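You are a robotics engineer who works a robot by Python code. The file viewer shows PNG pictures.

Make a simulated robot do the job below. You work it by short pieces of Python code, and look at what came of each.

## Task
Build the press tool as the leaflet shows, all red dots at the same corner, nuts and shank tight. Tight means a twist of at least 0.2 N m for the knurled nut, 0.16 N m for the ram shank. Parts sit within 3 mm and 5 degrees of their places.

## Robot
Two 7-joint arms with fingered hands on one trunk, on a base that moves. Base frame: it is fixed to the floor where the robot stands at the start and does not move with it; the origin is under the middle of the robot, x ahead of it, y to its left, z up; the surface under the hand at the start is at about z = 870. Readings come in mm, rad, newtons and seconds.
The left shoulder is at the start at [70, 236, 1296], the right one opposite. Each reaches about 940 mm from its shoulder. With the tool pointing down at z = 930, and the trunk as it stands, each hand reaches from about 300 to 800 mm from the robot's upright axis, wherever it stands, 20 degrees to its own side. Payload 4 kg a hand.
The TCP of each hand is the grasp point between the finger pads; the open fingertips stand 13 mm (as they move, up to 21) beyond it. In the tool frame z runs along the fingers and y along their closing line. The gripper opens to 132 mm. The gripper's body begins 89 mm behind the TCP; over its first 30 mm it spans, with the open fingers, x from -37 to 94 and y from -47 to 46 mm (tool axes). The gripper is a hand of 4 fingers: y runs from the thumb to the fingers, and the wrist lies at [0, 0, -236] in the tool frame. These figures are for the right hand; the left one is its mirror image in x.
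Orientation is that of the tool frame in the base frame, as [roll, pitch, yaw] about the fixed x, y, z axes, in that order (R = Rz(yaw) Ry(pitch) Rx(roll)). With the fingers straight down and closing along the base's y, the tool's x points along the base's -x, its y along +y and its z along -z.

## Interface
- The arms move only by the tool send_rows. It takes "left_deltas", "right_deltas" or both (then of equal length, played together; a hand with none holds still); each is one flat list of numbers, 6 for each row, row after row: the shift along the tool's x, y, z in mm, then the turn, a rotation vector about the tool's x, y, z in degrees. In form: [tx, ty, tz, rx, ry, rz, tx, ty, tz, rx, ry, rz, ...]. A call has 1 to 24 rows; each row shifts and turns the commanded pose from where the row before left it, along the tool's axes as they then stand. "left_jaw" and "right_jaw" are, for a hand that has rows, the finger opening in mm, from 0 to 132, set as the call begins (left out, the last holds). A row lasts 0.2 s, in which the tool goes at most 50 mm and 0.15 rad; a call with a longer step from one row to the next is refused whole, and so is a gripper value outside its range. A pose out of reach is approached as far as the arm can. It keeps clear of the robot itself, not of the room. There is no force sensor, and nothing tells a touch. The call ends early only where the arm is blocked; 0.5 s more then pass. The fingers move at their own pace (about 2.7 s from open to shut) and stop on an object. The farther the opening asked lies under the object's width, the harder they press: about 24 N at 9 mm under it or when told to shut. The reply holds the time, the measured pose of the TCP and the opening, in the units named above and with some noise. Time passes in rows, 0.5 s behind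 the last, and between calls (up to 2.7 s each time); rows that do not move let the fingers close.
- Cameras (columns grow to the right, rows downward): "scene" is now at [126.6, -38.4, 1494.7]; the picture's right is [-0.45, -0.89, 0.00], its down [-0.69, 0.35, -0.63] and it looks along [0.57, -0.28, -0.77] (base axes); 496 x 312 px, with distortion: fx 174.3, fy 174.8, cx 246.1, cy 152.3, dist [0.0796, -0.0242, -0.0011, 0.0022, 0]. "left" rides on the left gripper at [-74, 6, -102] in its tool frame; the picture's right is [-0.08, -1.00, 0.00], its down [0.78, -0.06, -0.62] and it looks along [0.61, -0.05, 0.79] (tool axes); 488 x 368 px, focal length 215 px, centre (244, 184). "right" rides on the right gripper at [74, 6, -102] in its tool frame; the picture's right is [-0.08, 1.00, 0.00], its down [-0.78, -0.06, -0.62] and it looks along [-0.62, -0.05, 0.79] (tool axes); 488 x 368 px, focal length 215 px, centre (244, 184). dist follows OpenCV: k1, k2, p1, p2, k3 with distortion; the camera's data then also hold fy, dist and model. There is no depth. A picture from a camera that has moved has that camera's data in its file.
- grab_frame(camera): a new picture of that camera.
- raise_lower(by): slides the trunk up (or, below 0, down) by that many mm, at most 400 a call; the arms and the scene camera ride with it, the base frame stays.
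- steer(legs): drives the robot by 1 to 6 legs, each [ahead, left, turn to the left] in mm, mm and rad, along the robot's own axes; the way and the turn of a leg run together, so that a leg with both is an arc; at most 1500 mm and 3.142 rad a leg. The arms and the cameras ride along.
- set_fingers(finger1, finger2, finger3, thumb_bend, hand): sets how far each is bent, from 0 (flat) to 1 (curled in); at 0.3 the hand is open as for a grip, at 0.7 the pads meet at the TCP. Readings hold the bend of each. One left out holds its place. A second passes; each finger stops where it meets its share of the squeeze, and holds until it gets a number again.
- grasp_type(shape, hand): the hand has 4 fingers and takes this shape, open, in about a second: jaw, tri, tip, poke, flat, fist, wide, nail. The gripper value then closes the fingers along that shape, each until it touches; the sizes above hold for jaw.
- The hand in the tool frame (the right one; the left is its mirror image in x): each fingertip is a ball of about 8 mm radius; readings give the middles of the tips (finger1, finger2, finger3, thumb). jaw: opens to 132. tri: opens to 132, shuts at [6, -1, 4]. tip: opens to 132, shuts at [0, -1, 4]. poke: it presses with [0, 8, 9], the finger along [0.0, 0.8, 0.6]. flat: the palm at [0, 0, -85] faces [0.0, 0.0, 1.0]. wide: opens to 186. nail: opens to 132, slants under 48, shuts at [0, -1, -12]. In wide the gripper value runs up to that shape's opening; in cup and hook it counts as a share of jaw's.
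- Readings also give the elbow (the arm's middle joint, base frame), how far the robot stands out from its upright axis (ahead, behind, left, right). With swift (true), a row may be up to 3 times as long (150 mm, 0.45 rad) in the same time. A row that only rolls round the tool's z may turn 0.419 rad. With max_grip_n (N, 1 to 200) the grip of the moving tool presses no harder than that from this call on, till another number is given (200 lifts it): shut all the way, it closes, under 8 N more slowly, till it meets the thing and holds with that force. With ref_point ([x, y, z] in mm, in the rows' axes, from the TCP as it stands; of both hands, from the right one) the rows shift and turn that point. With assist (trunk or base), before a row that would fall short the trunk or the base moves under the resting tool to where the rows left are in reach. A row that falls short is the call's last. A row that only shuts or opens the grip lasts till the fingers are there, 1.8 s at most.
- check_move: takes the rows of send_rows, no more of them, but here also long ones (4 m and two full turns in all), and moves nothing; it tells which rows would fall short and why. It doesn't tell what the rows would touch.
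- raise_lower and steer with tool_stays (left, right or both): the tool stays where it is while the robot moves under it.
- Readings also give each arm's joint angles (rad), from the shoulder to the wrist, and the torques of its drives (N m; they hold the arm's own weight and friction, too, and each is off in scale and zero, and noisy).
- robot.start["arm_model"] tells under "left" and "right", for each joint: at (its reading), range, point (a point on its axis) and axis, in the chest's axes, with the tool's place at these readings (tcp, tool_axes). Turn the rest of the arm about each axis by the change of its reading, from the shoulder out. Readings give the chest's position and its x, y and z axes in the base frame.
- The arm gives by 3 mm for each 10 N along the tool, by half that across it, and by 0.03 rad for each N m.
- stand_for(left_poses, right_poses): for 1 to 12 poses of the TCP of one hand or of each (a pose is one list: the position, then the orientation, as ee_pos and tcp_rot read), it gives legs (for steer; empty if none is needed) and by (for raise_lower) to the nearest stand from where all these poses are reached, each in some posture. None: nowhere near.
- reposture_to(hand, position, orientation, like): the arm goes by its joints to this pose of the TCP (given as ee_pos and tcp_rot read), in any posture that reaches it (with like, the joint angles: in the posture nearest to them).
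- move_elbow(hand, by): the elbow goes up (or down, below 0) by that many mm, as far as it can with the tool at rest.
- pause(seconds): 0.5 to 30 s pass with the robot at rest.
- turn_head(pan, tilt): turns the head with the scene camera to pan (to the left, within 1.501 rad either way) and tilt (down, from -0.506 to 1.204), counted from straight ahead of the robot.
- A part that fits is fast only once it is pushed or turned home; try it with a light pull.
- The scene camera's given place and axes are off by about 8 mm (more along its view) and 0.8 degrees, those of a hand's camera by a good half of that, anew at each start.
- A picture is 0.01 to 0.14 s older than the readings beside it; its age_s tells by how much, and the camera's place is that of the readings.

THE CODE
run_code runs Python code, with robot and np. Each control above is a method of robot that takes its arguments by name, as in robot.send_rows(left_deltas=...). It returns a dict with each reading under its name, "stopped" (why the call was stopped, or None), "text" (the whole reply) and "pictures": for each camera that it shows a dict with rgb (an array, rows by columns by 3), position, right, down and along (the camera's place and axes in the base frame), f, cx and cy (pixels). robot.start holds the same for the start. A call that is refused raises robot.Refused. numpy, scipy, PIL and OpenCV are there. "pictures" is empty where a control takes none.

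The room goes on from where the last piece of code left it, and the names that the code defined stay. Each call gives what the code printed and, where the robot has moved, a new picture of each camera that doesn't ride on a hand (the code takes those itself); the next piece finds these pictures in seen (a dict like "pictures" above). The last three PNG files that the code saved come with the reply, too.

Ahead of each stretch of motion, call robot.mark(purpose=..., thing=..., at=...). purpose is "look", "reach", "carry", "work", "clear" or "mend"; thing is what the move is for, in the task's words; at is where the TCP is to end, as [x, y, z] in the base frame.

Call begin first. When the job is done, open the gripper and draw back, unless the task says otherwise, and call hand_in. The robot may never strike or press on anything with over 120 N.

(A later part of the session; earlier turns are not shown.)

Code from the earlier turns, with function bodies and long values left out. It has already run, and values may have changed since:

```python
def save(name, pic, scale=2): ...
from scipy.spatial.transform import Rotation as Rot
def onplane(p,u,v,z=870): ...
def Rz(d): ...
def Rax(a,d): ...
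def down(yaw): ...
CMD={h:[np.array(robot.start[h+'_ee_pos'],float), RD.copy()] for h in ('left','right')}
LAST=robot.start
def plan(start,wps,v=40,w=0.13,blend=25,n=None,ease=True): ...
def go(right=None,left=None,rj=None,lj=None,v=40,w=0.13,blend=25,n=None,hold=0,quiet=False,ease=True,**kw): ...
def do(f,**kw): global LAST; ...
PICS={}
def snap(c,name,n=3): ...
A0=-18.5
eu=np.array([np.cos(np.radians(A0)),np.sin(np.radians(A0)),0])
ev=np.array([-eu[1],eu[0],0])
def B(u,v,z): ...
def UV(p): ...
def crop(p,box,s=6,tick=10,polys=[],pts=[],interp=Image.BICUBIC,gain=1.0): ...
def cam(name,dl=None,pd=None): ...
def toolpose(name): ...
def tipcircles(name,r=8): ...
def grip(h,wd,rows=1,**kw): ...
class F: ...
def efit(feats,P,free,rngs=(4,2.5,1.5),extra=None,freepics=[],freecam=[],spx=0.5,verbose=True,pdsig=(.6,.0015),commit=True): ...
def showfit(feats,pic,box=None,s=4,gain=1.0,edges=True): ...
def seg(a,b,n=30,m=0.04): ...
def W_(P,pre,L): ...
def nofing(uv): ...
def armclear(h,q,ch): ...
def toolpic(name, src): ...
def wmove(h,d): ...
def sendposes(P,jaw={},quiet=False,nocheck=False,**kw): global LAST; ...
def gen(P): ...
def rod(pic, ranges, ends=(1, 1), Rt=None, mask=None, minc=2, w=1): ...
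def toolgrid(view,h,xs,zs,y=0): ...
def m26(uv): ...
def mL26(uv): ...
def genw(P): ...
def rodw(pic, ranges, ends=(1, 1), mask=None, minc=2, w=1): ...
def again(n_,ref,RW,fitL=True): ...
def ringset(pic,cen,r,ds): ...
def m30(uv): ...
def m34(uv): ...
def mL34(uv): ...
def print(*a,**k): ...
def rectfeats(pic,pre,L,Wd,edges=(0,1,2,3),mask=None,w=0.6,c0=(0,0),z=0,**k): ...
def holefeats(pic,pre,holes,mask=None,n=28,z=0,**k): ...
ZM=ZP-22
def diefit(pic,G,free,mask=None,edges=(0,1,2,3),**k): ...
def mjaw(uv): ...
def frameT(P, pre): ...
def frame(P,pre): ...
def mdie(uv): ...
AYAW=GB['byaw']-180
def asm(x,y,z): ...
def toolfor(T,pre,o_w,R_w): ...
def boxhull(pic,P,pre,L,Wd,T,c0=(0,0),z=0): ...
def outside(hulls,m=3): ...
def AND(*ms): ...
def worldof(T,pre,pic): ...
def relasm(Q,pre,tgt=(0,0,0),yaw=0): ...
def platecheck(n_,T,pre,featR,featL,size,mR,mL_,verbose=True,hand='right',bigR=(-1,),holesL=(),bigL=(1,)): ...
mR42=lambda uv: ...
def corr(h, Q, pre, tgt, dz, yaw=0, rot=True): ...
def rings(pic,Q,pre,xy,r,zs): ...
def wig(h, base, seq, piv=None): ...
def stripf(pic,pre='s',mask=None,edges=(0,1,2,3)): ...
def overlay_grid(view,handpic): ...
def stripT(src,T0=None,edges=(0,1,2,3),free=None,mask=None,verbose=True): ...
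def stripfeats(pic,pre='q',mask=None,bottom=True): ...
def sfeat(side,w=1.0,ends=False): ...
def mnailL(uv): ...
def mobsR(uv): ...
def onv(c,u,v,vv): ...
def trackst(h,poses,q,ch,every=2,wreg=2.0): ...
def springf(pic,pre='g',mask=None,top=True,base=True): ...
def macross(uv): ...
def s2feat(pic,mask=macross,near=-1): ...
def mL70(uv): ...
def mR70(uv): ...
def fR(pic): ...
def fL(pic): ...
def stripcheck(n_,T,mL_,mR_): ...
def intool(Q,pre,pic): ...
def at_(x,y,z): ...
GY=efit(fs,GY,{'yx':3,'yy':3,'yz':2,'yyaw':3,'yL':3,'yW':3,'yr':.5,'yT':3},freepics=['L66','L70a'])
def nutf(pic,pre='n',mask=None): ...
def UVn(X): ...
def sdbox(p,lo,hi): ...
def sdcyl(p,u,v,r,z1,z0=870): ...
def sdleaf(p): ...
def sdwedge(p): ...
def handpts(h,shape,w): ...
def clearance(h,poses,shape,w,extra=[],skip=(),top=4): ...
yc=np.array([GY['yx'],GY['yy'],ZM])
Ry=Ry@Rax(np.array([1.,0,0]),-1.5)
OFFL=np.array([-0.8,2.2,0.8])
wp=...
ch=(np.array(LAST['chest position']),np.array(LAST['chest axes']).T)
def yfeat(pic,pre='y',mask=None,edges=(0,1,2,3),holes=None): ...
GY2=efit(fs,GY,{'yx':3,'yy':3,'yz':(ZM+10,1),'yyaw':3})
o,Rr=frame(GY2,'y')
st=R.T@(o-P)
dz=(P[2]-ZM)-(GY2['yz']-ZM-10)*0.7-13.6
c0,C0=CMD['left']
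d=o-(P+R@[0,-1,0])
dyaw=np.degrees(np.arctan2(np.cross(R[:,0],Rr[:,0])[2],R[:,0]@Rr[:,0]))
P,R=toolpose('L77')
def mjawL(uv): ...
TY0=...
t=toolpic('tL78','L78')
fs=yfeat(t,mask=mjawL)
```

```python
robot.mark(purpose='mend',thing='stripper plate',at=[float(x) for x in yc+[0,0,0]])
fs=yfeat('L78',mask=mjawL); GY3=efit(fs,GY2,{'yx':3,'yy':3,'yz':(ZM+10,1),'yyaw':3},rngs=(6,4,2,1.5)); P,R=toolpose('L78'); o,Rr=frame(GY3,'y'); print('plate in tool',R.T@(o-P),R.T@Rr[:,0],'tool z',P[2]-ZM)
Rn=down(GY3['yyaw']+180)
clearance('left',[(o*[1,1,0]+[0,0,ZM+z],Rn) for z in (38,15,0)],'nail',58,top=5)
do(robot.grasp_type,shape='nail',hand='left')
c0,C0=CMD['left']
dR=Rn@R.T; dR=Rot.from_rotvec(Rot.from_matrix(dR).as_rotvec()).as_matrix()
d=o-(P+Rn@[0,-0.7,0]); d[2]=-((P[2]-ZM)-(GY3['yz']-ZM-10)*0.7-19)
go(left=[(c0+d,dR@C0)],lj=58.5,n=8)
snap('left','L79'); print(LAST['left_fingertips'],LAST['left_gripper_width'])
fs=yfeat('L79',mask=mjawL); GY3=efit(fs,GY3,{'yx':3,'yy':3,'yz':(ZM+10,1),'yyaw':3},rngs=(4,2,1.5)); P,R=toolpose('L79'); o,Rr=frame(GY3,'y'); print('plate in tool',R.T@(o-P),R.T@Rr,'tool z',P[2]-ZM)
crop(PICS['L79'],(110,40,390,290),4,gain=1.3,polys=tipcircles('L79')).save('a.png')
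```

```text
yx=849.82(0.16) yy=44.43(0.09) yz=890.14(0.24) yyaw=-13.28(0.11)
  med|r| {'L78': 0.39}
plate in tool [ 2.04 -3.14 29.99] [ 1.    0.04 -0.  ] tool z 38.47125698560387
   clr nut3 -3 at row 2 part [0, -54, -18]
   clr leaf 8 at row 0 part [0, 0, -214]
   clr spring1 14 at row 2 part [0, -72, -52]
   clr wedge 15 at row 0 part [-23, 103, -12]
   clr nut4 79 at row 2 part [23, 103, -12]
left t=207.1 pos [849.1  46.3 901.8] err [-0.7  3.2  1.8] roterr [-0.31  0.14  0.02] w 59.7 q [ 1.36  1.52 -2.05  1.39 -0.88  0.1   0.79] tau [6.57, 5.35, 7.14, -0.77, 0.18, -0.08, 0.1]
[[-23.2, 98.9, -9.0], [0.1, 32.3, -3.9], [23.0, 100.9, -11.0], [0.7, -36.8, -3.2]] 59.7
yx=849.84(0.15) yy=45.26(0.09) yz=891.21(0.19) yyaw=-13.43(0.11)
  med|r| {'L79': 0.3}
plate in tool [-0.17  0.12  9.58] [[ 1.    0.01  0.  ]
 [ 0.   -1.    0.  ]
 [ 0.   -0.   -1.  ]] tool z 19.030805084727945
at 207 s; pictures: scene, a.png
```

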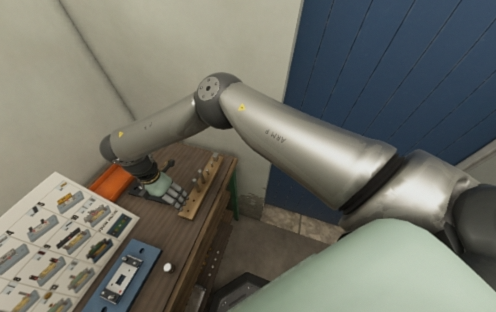

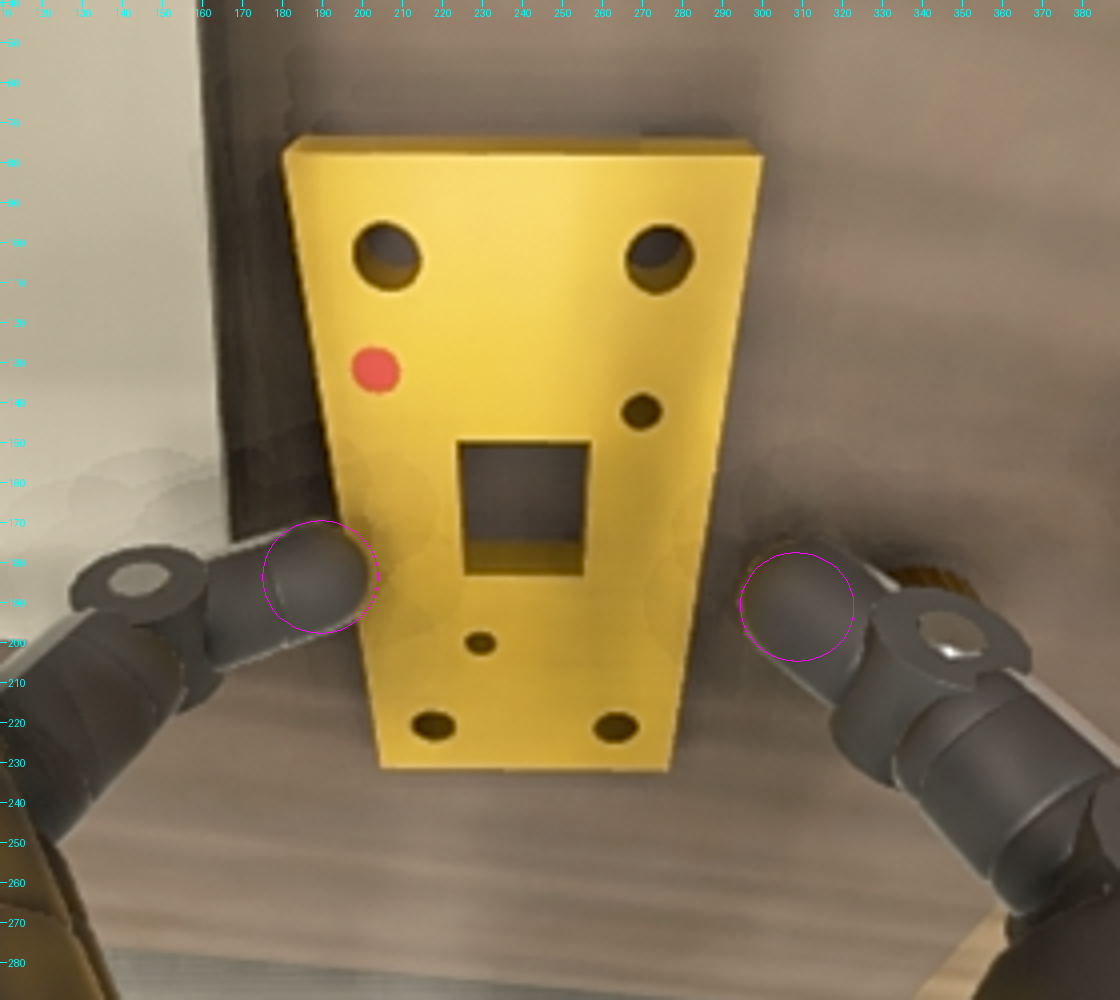

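```python
c=cam('L79')
hs=[onplane(c,110+p[0]/4-.5,40+p[1]/4-.5,ZM+10) for p in ((387,256),(660,259),(615,727),(433,726))]
m=np.mean(hs,0); d=hs[3]+hs[2]-hs[0]-hs[1]
GY3={**GY3,'yx':m[0],'yy':m[1],'yz':ZM+10,'yyaw':np.degrees(np.arctan2(d[1],d[0]))}
def mnail56(uv):
    u,v=uv.T; return ~((u<210)&(v>164)&(v<205))&~((u>285)&(v>168)&(v<215))
fs=yfeat('L79',mask=mnail56); GY3=efit(fs,GY3,{'yx':3,'yy':3,'yz':(ZM+10,1),'yyaw':3},rngs=(3,2,1.5)); P,R=toolpose('L79'); o,Rr=frame(GY3,'y'); print('plate in tool',R.T@(o-P),R.T@Rr,'tool z',P[2]-ZM,UV(o),GY3['yyaw']-A0)
showfit(fs,'L79',s=5).save('a.png')
Rn=down(GY3['yyaw']+180)
print('nut in new tool frame',Rn.T@(B(803.2,379,ZM)-o))
for dx in (0,-3,-6): clearance('left',[(o*[1,1,0]+[0,0,ZM+z]+Rn[:,0]*dx,Rn) for z in (15,0)],'nail',54,top=3)
```

```text
yx=849.64(0.06) yy=41.80(0.05) yz=891.81(0.10) yyaw=-9.02(0.06)
  med|r| {'L79': 0.15}
plate in tool [0.43 3.54 8.99] [[ 1.   -0.07  0.  ]
 [-0.07 -1.    0.  ]
 [ 0.   -0.   -1.  ]] tool z 19.030805084727945 [792.47 309.23 891.81] 9.479345865308094
nut in new tool frame [ 22.07 -67.05  10.06]
   clr nut3 -1 at row 1 part [0, -63, -19]
   clr leaf 5 at row 0 part [0, 0, -236]
   clr spring1 10 at row 1 part [0, -76, -50]
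   clr nut3 1 at row 1 part [0, -63, -19]
   clr leaf 5 at row 0 part [0, 0, -236]
   clr spring1 9 at row 1 part [0, -76, -50]
   clr leaf 4 at row 1 part [0, 0, -236]
   clr nut3 4 at row 1 part [0, -63, -19]
   clr spring1 8 at row 1 part [0, -76, -50]
at 207 s; pictures: a.png
```

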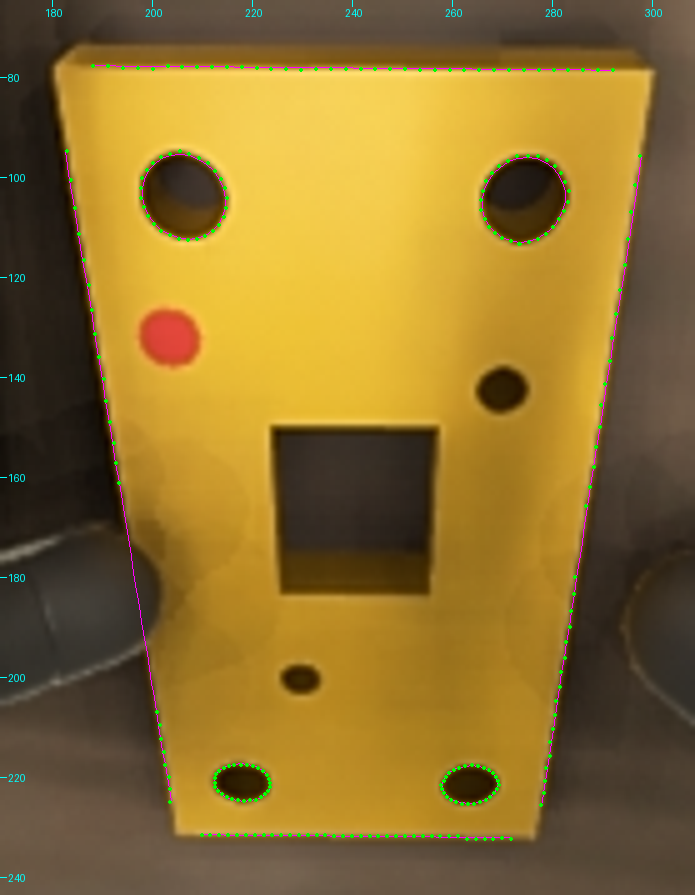

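```python
Rn=down(GY3['yyaw']+180.6)@Rax(np.array([1.,0,0]),-0.5)
c0,C0=CMD['left']; dR=Rn@R.T
d=o-(P+Rn@[1.8,-0.7,0]); d[2]=-4
go(left=[(c0+d,dR@C0)],n=3)
snap('left','L80'); print(LAST['left_fingertips'],LAST['left_gripper_width'])
fs=yfeat('L80',mask=mnail56); GY3=efit(fs,GY3,{'yx':3,'yy':3,'yz':(ZM+10,1),'yyaw':3},rngs=(3,2,1.5)); P,R=toolpose('L80'); o,Rr=frame(GY3,'y'); st=R.T@(o-P); print('plate in tool',st,R.T@Rr[:,0],'tool z',P[2]-ZM)
crop(PICS['L80'],(110,40,390,290),4,gain=1.3,polys=tipcircles('L80')+[f.uv for f in fs]).save('a.png')
```

```text
left t=208.0 pos [846.   40.2 896.7] err [-1.6  1.1  0.7] roterr [ 0.06  0.36 -0.23] w 58.5 q [ 1.35  1.51 -2.05  1.39 -0.87  0.11  0.88] tau [6.81, 4.06, 6.47, -1.73, 0.09, 0.11, 0.07]
[[-23.1, 103.4, -12.2], [-0.4, 36.7, -3.9], [23.0, 100.9, -11.0], [0.4, -39.0, -4.2]] 58.5
yx=850.00(0.06) yy=41.83(0.05) yz=891.07(0.10) yyaw=-8.98(0.06)
  med|r| {'L80': 0.17}
plate in tool [ 2.33 -1.    4.4 ] [ 1.    0.01 -0.  ] tool z 13.727939670638307
at 208 s; pictures: scene, a.png
```

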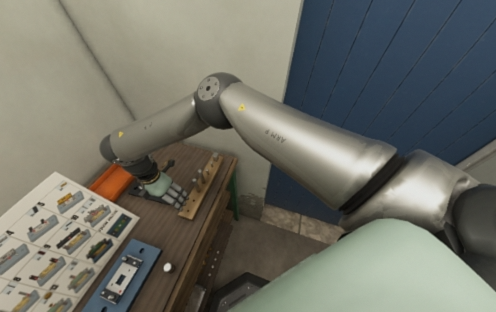

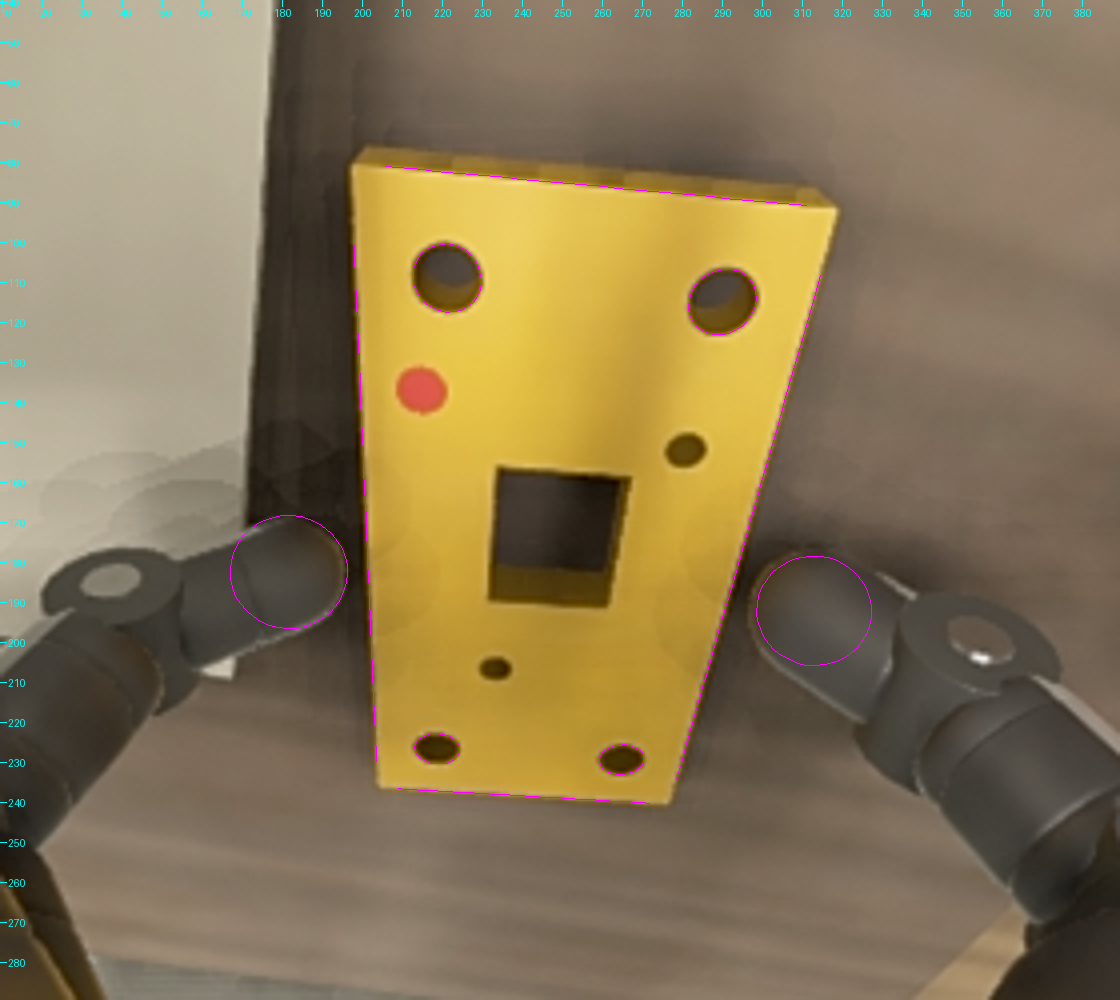

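```python
c0,C0=CMD['left']; c1=c0+C0@[0.6,-0.3,0]
sendposes({'left':[(c1-[0,0,z],C0) for z in (4,8.5,11,12)]})
print(LAST['left_fingertips'])
sendposes({'left':[(c1-[0,0,z],C0) for z in (13.5,15,16,16.3)]},{'left':43},max_grip_n=5)
print(LAST['left_fingertips'])
sendposes({'left':[(c1-[0,0,16.3],C0)]*2},{'left':40},max_grip_n=14)
snap('left','L81'); print(LAST['left_fingertips'],LAST['left_gripper_width'])
t=toolpic('tL81','L81'); fs=yfeat(t,mask=mnail56)
TY0=efit(fs,{'yx':1.7,'yy':-0.7,'yz':-10,'ya':0,'yb':0,'yc':0,'yR0':np.diag([1.,-1,-1])},{'yx':3,'yy':3,'yz':4,'ya':4,'yb':4,'yc':3},rngs=(6,4,2,1.5))
crop(PICS['L81'],(110,40,390,290),4,gain=1.3,polys=tipcircles('L81')+[f.uv for f in fs]).save('a.png')
```

```text
left t=209.0 pos [846.7  40.5 886.6] err [-1.5  1.2  2.6] roterr [ 0.15  0.17 -0.18] w 58.5 q [ 1.32  1.49 -2.06  1.36 -0.84  0.12  0.89] tau [5.06, 3.91, 5.58, -0.08, 0.29, 0.26, 0.15]
[[-23.1, 103.4, -12.2], [-0.4, 36.7, -3.9], [23.0, 100.9, -11.0], [-0.1, -38.2, -6.2]]
left t=210.3 pos [847.8  41.  883.2] err [-0.4  1.7  3.5] roterr [-0.02  0.25 -0.23] w 52.5 q [ 1.31  1.48 -2.07  1.35 -0.82  0.13  0.89] tau [5.22, 5.4, 4.72, -1.12, 0.39, -0.14, -0.01]
[[-23.0, 97.5, -7.2], [-0.2, 33.1, -8.6], [23.3, 97.4, -6.8], [0.4, -36.9, -8.9]]
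left t=211.2 pos [846.5  39.4 883.8] err [-1.7  0.1  4.1] roterr [-1.21  0.43 -0.41] w 51.4 q [ 1.31  1.49 -2.06  1.35 -0.8   0.14  0.89] tau [4.01, 6.41, 3.5, -1.79, -0.37, -0.7, 0.03]
[[-23.0, 93.5, -4.2], [-0.5, 31.6, -9.1], [22.7, 94.6, -4.4], [-0.5, -35.7, -9.3]] 51.4
yx=1.34(0.08) yy=-1.58(0.05) yz=-8.28(0.13) ya=1.48(0.21) yb=0.19(0.11) yc=0.30(0.06)
  med|r| {'tL81': 0.16}
at 211 s; pictures: scene, a.png
```

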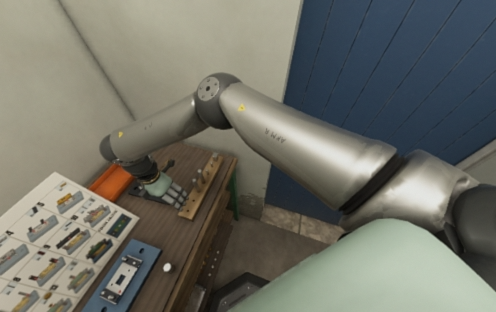

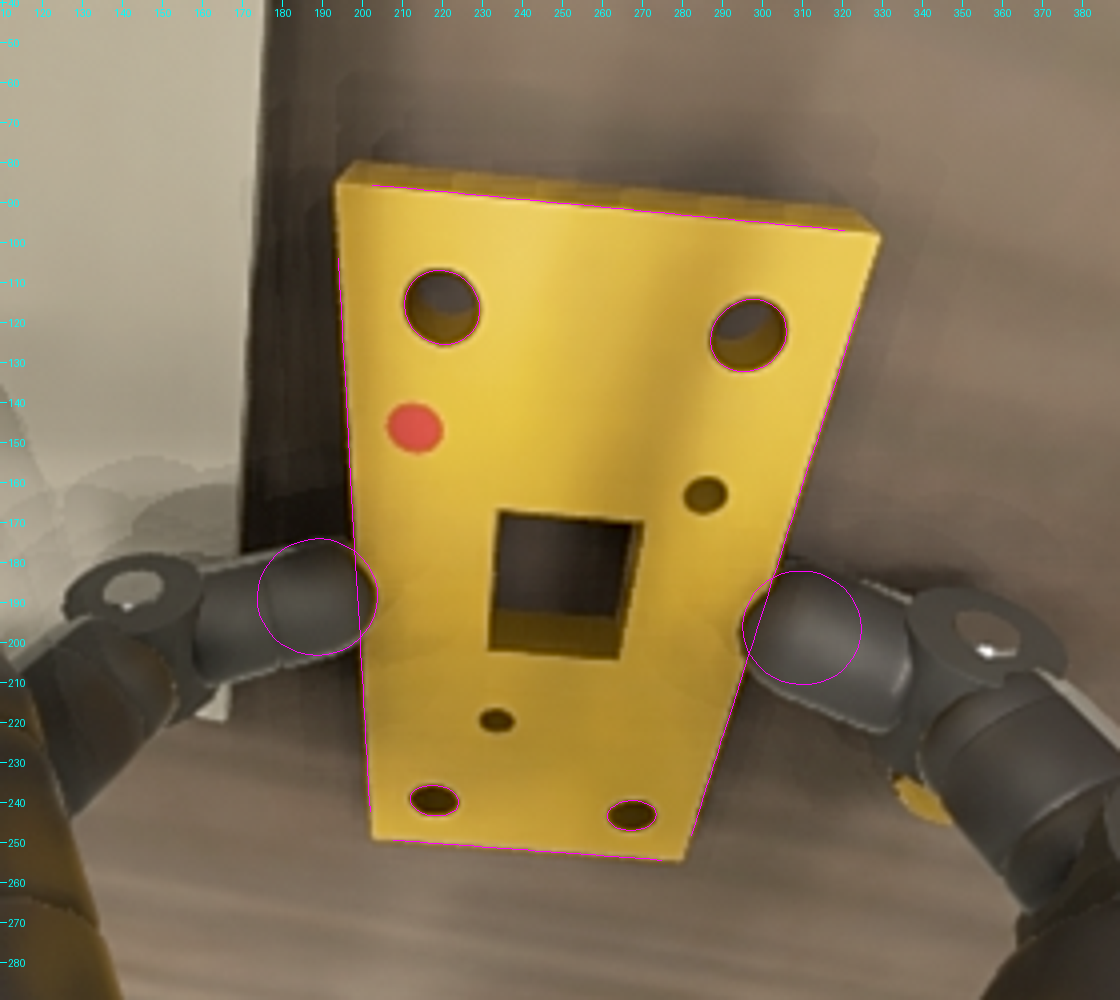

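```python
robot.mark(purpose='carry',thing='stripper plate',at=[float(x) for x in asm(0,0,24)])
sendposes({'left':[wmove('left',(0,0,z)) for z in (5,11,17,24)]})
snap('left','L82'); print(LAST['left_fingertips'],LAST['left_gripper_width'])
t=toolpic('tL82','L82'); fs=yfeat(t,mask=mnail56)
TY=efit(fs,{**TY0,'yz':-5},{'yx':3,'yy':3,'yz':4,'ya':4,'yb':4,'yc':3},rngs=(7,4,2,1.5))
crop(PICS['L82'],(110,40,390,290),4,gain=1.3,polys=tipcircles('L82')+[f.uv for f in fs]).save('a.png')
```

```text
left t=212.4 pos [848.2  42.2 904.2] err [0.  2.9 0.5] roterr [ 0.05  0.3  -0.29] w 51.2 q [ 1.35  1.53 -2.02  1.4  -0.9   0.1   0.87] tau [7.69, 5.11, 7.35, -1.4, 0.08, -0.08, 0.14]
[[-22.3, 84.2, 3.1], [0.0, 32.1, -7.5], [23.0, 78.1, 3.3], [-0.4, -32.5, -9.0]] 51.2
yx=1.48(0.08) yy=0.96(0.05) yz=-5.75(0.14) ya=7.04(0.20) yb=-2.42(0.11) yc=-0.07(0.06)
  med|r| {'tL82': 0.15}
at 212 s; pictures: scene, a.png
```

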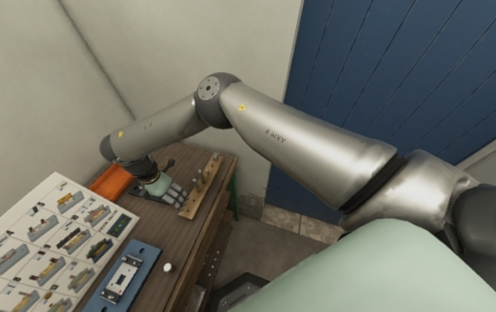

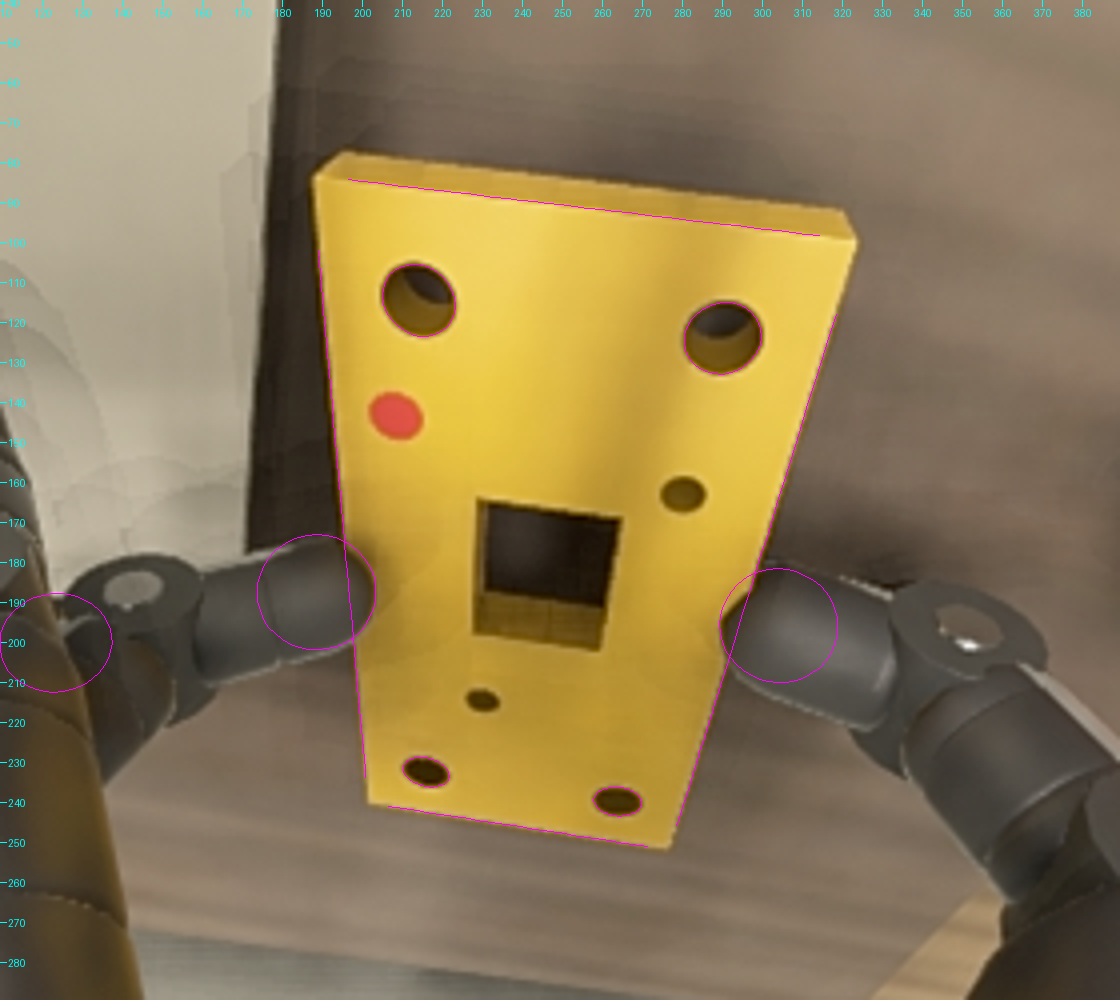

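```python
c0,C0=CMD['left']
go(left=[(c0+[0,0,25]+ev*3,C0),(B(796,340,966),C0)],v=20,blend=20)
snap('left','L83'); print(LAST['left_fingertips'],LAST['left_gripper_width'])
t=toolpic('tL83','L83'); fs=yfeat(t,mask=mnail56)
TY=efit(fs,TY,{'yx':3,'yy':3,'yz':4,'ya':4,'yb':4,'yc':3},rngs=(5,3,2,1.5))
crop(PICS['L83'],(110,40,390,290),4,gain=1.3,polys=tipcircles('L83')+[f.uv for f in fs]).save('a.png')
```

```text
left t=213.9 pos [862.   73.4 966.5] err [-0.7  3.5  0.5] roterr [-0.01  0.31 -0.29] w 51.2 q [ 1.42  1.66 -1.89  1.43 -1.11  0.08  0.74] tau [5.52, 2.84, 8.59, -1.06, 0.11, 0.01, 0.06]
[[-22.3, 84.2, 3.1], [0.0, 32.1, -7.5], [23.0, 78.1, 3.3], [-0.4, -32.5, -9.0]] 51.2
yx=1.54(0.09) yy=0.95(0.05) yz=-5.58(0.15) ya=7.00(0.20) yb=-2.99(0.11) yc=-0.06(0.06)
  med|r| {'tL83': 0.14}
at 214 s; pictures: scene, a.png
```

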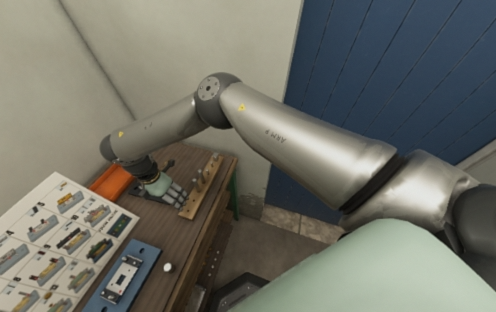

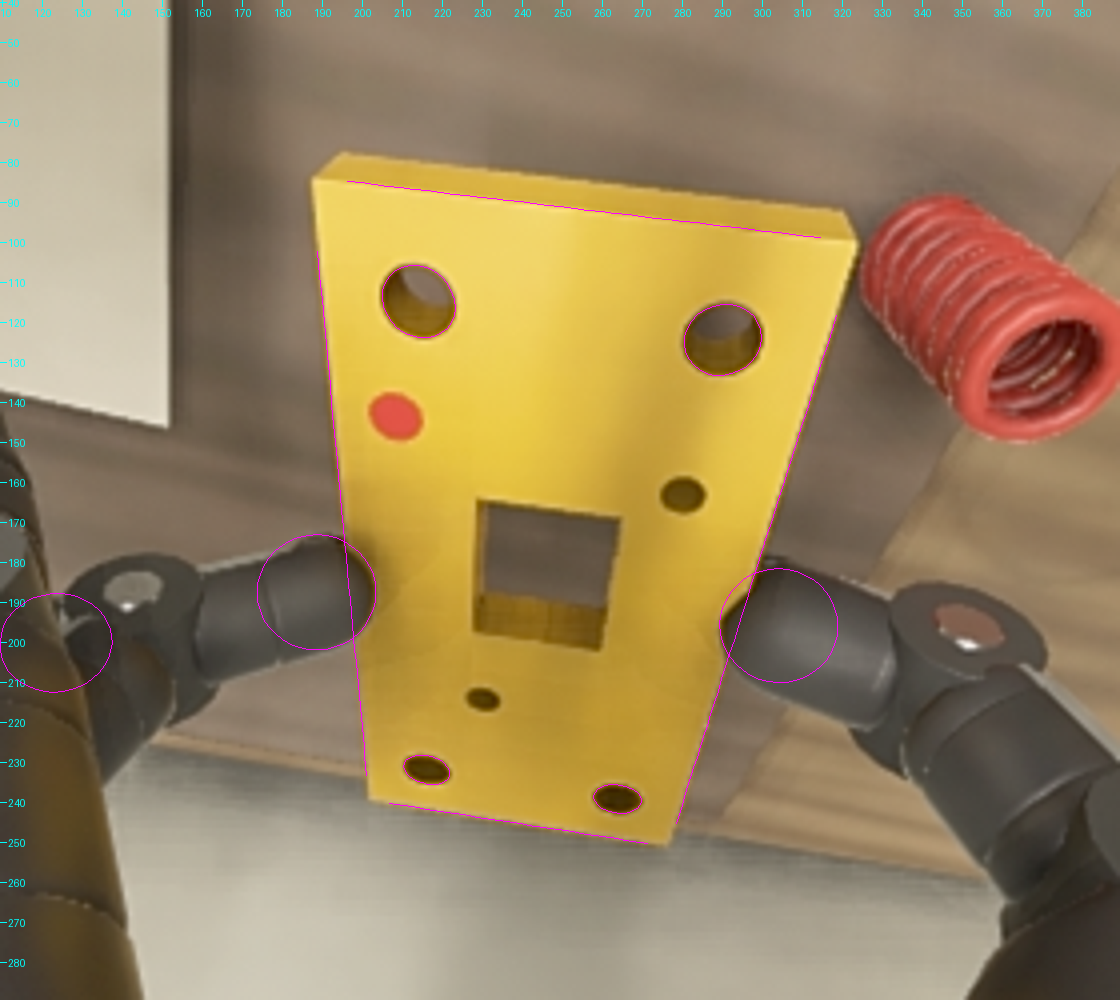

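```python
TYp={**TY,'yb':TY['yb']-1.6}
tp,tR=toolfor(TYp,'y',asm(0,0,59.5),Rz(AYAW)); print(UV(tp),np.degrees(Rot.from_matrix(down(A0+90).T@tR).as_rotvec()))
c0,C0=CMD['left']; OFFL=np.array([-0.3,2.3,0.5])
def Rmid(phi,f):
    return down(A0+phi)@Rot.from_rotvec(f*Rot.from_matrix(down(A0+90).T@tR).as_rotvec()).as_matrix()
wp=[(B(775,392,985),Rmid(183,0.1)),(B(650,388,988),Rmid(160,0.4)),(B(560,200,985),Rmid(112,0.9)),(tp-OFFL+ev*60+[0,0,12],tR),(tp-OFFL,tR)]
P2=plan(CMD['left'],wp,36,0.12,55); print(len(P2))
plate=[[x,y,3,8] for x in(-50,-25,0,25,50) for y in(-22,0,22)]
clearance('left',P2,'nail',51,extra=plate,top=4)
q2=trackst('left',P2,np.array(LAST['left_joint angles']),ch,every=4)
sendposes({'left':P2})
snap('left','L84'); snap('right','R84'); print(LAST['left_fingertips'],LAST['left_gripper_width'])
t=toolpic('tL84','L84'); fs=yfeat(t,mask=mnail56)
TY=efit(fs,TYp,{'yx':3,'yy':3,'yz':4,'ya':4,'yb':4,'yc':3},rngs=(5,3,2,1.5))
crop(PICS['L84'],(90,0,400,300),3,gain=1.2,polys=[f.uv for f in fs]).save('a.png'); crop(PICS['R84'],(180,200,320,330),7,gain=1.2).save('b.png')
```

```text
[547.44  12.88 957.49] [-7.    4.59  0.05]
19
   clr studL -2 at row 18 part [-50, 22, 3]
   clr studR 3 at row 18 part [50, -22, 3]
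   clr stack 5 at row 18 part [-50, -22, 3]
   clr leaf 15 at row 3 part [23, 103, -12]
0 [790. 354. 971.] err 0.0 [ 1.42  1.69 -1.88  1.45 -1.12  0.07  0.7 ] m 0.35 elbow [ 550.  450. 1404.] clr 53
4 [676. 385. 987.] err 0.0 [ 1.37  2.05 -1.86  1.86 -1.07 -0.01  0.3 ] m 0.40 elbow [ 449.  515. 1429.] clr 140
8 [607. 298. 987.] err 0.0 [ 1.35  2.04 -1.87  2.16 -1.04 -0.11  0.09] m 0.35 elbow [ 451.  514. 1432.] clr 153
12 [561. 185. 982.] err 0.0 [ 1.35  1.77 -1.88  2.32 -1.07 -0.21  0.02] m 0.19 elbow [ 530.  468. 1411.] clr 181
16 [548.  46. 964.] err 0.0 [ 1.36  1.26 -1.85  2.2  -1.12 -0.21  0.08] m 0.31 elbow [ 632.  330. 1375.] clr 183
18 [548.  11. 957.] err 0.0 [ 1.36  1.15 -1.84  2.13 -1.12 -0.21  0.13] m 0.35 elbow [ 645.  293. 1367.] clr 182
left t=218.2 pos [ 522.9 -160.2  957.5] err [-0.6  3.6  0.5] roterr [0.16 0.32 0.06] w 51.4 q [ 1.42  1.16 -1.93  2.14 -1.08 -0.2   0.13] tau [12.17, 2.81, 8.27, 3.02, 0.45, 0.15, -0.02]
[[-22.3, 84.2, 3.1], [0.0, 32.1, -7.5], [23.0, 78.1, 3.3], [-0.4, -32.5, -9.0]] 51.4
yx=1.62(0.09) yy=0.73(0.05) yz=-5.12(0.15) ya=7.29(0.20) yb=-6.71(0.10) yc=-0.41(0.07)
  med|r| {'tL84': 0.19}
at 218 s; pictures: scene, a.png, b.png
```

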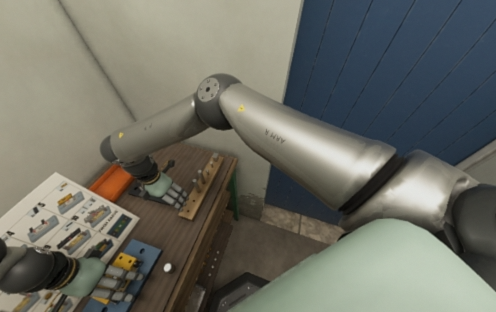

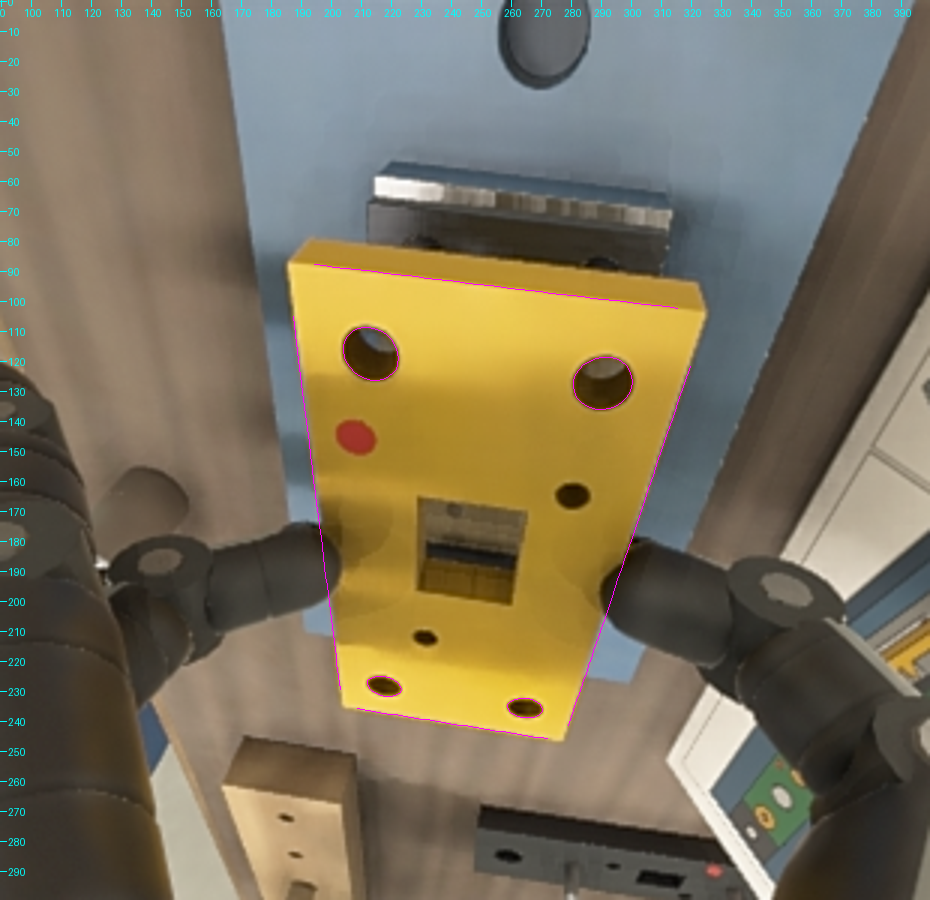

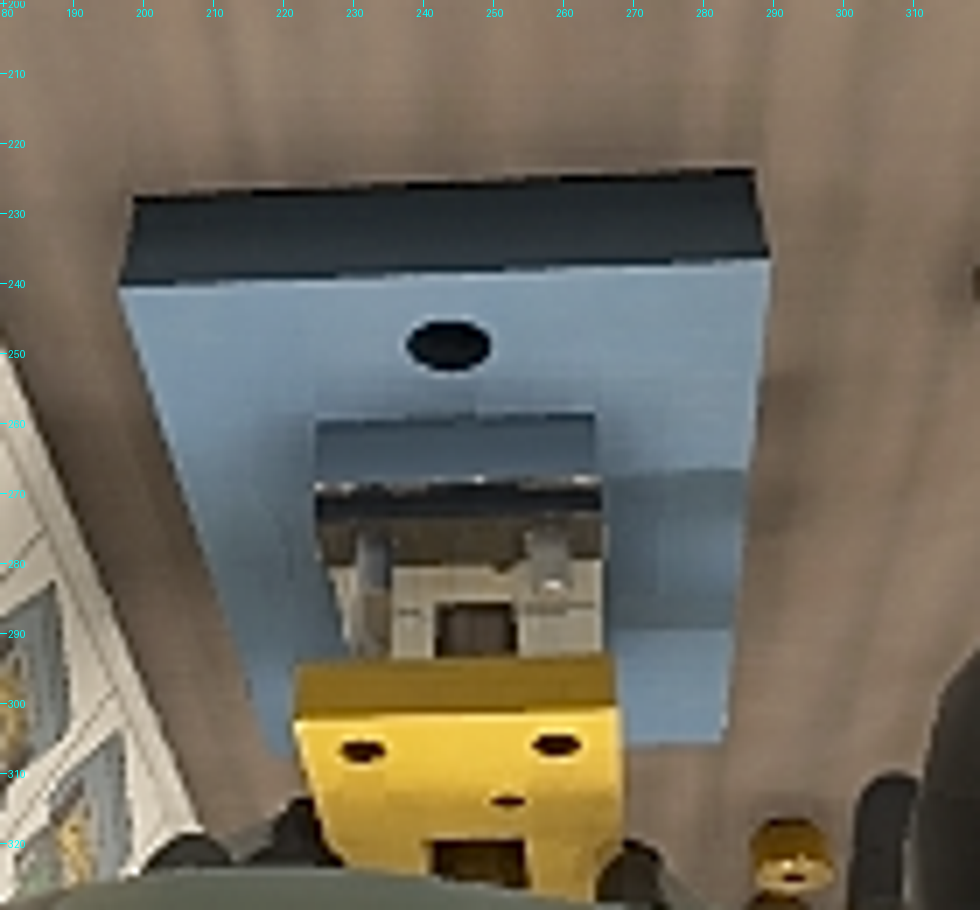

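```python
def mbL(uv):
    u,v=uv.T; return ~((v>168)&(v<232)&((u<192)|(u>303)))&~((v>168)&(v<205))&(u>130)&(v>3)&(v<318)
def yL(pic): return yfeat(pic,mask=mnail56)
def yR(pic):
    m=lambda uv:(uv[:,1]<312)
    return rectfeats(pic,'y',110.1,56.3,edges=(0,1,2),mask=m)+holefeats(pic,'y',[(43,17,4.15),(43,-17,4.15)],m,pol=-1)+[F(pic,lambda P,c:W_(P,'y',seg((55,-27,-10),(55,27,-10),36,0.02)),w=0.6)]
Q,fs=platecheck('84',TY,'y',yL,yR,(110,56,10),mbL,nofing,hand='left',bigR=(1,),bigL=(-1,))
print(relasm(Q,'y',(0,0,53)))
showfit(fs,'L84',box=(130,0,400,270),s=3).save('a.png'); showfit(fs,'R84',box=(180,210,320,330),s=7).save('b.png')
```

```text
yx=522.89(0.18) yy=-162.52(0.14) yz=963.49(0.18) ya=0.01(0.16) yb=0.03(0.20) yc=-0.07(0.10)
  L84 [-1.57  0.82  0.51] [ 0.01  0.04 -0.07]
  R84 [-0.32 -0.61 -0.7 ] [-0.02  0.06  0.  ]
  med|r| {'L84': 0.16, 'R84': 0.13}
(array([0.  , 0.25, 6.74]), array([-0.11,  2.16,  0.43]))
at 218 s; pictures: a.png, b.png
```

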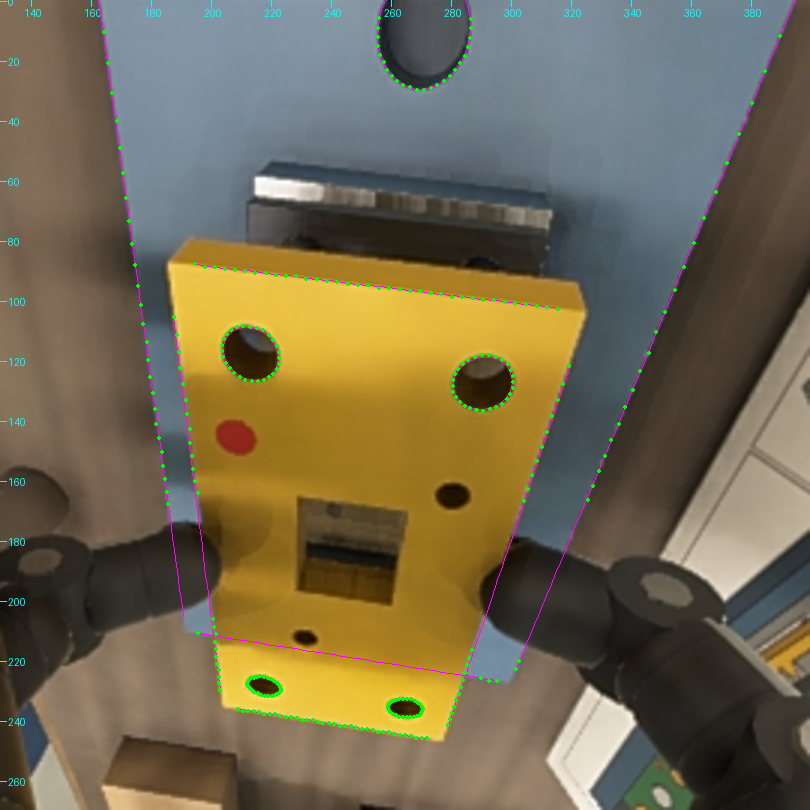

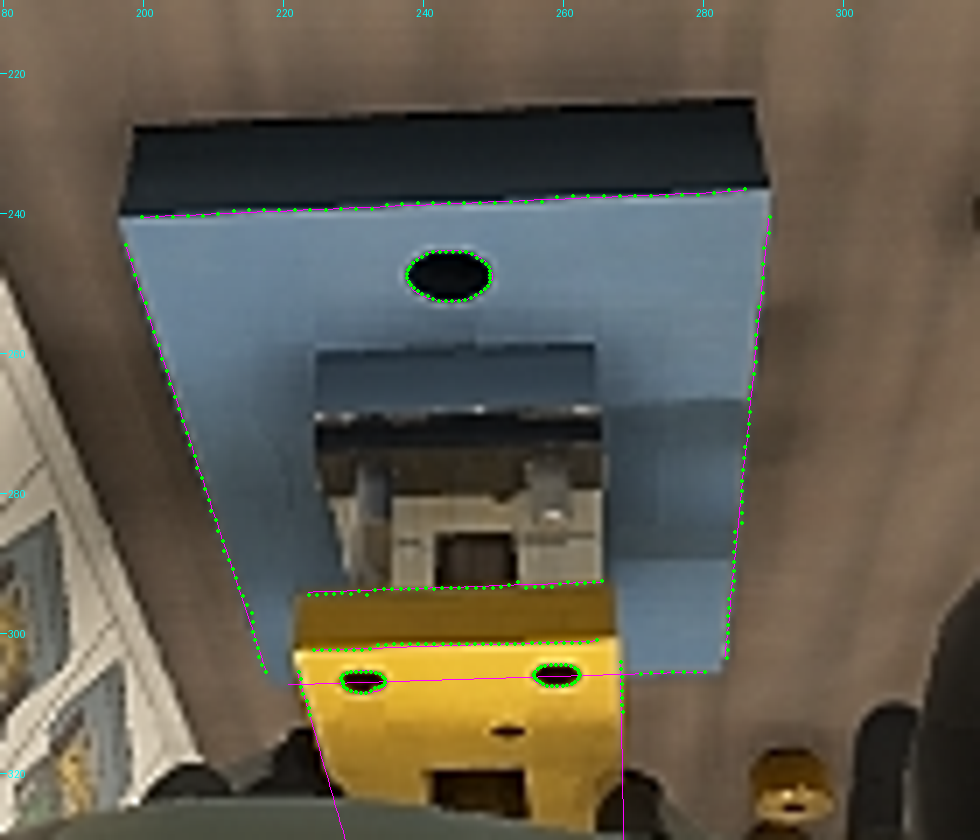

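```python
def corr2(h,Q,pre,tgt,dz,yaw=0,extra=(0,0,0)):
    o,R=frame(Q,pre); c,C=CMD[h]; ot=asm(*tgt); ot[2]=o[2]-dz
    dR=Rot.from_rotvec(np.radians(Rz(AYAW)@np.array(extra,float))).as_matrix()@Rz(AYAW+yaw)@R.T
    return (ot+dR@(c-o),dR@C)
go(left=[corr2('left',Q,'y',(0,0,53),5.2,extra=(0,-0.8,0))],n=3)
snap('left','L85'); snap('right','R85')
TY=intool(Q,'y','L84')
Q,fs=platecheck('85',TY,'y',yL,yR,(110,56,10),mbL,nofing,hand='left',bigR=(1,),bigL=(-1,))
print(relasm(Q,'y',(0,0,53)))
showfit(fs,'L85',box=(130,0,400,270),s=3).save('a.png')
```

```text
left t=219.1 pos [ 522.3 -161.3  953.8] err [-0.9  2.7  1.9] roterr [0.03 0.   0.07] w 51.6 q [ 1.4   1.2  -1.93  2.16 -1.01 -0.23  0.07] tau [11.62, 2.33, 7.69, 3.54, 0.65, 0.09, 0.02]
yx=522.00(0.18) yy=-162.66(0.14) yz=959.52(0.18) ya=-0.31(0.16) yb=-1.18(0.20) yc=0.28(0.10)
  L85 [-1.1   0.39  1.67] [0.06 0.06 0.08]
  R85 [-0.38 -0.61 -0.62] [-0.05  0.03  0.01]
  med|r| {'L85': 0.19, 'R85': 0.16}
(array([ 0.41, -0.55,  2.76]), array([ 1.61, -0.81,  0.11]))
at 219 s; pictures: scene, a.png
```

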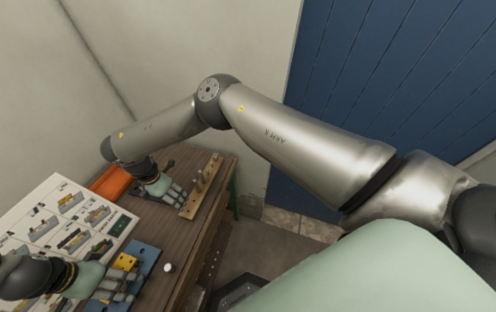

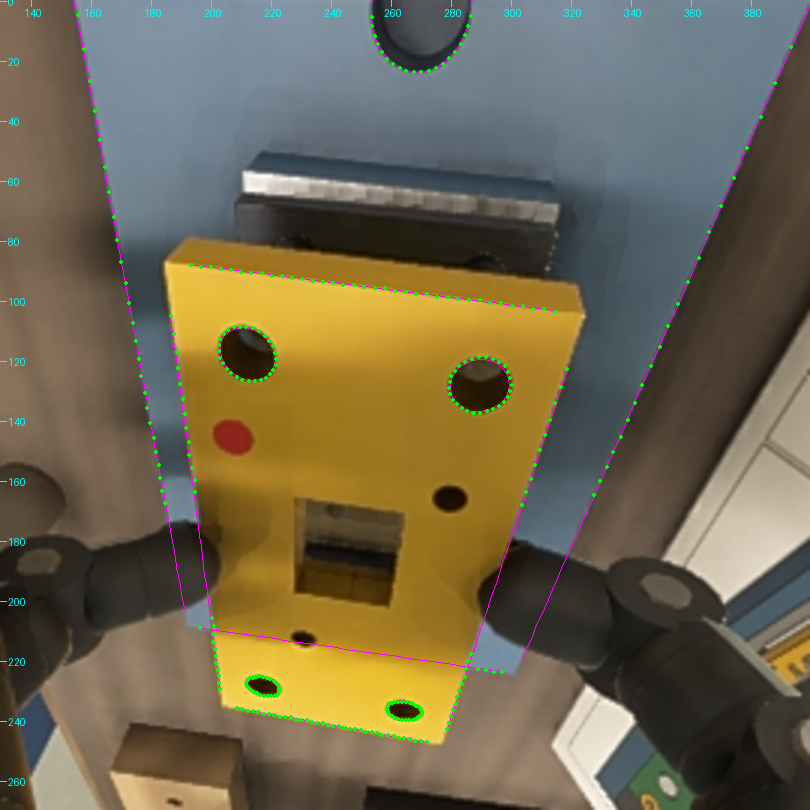

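```python
p1=corr2('left',Q,'y',(0,0,53),1.3,extra=(-0.3,-0.3,0))
sendposes({'left':[(p1[0]-[0,0,z],p1[1]) for z in (0,1,3,6,9)]})
snap('left','L86'); snap('right','R86')
TY=intool(Q,'y','L85')
Q,fs=platecheck('86',TY,'y',yL,yR,(110,56,10),mbL,nofing,hand='left',bigR=(1,),bigL=(-1,))
print(relasm(Q,'y',(0,0,41)),LAST['left_gripper_width'])
showfit(fs,'L86',box=(130,0,400,270),s=3,edges=False).save('a.png'); showfit(fs,'R86',box=(180,210,320,330),s=7,edges=False).save('b.png')
```

```text
left t=220.7 pos [ 523.9 -161.5  944. ] err [0.3 2.2 2.5] roterr [-0.05 -0.07  0.3 ] w 51.6 q [ 1.37  1.19 -1.93  2.12 -0.99 -0.2   0.04] tau [11.87, 3.36, 7.83, 3.53, 0.13, 0.34, 0.02]
yx=522.23(0.16) yy=-162.36(0.13) yz=948.68(0.16) ya=2.82(0.16) yb=-1.36(0.21) yc=-0.14(0.10)
  L86 [-1.2   0.74  1.49] [-0.    0.06 -0.  ]
  R86 [-0.43 -0.68 -0.67] [-0.03  0.02  0.03]
  med|r| {'L86': 0.19, 'R86': 0.18}
(array([ 0.05, -0.43,  3.93]), array([ 0.19,  2.85, -0.08])) 51.6
at 221 s; pictures: scene, a.png, b.png
```

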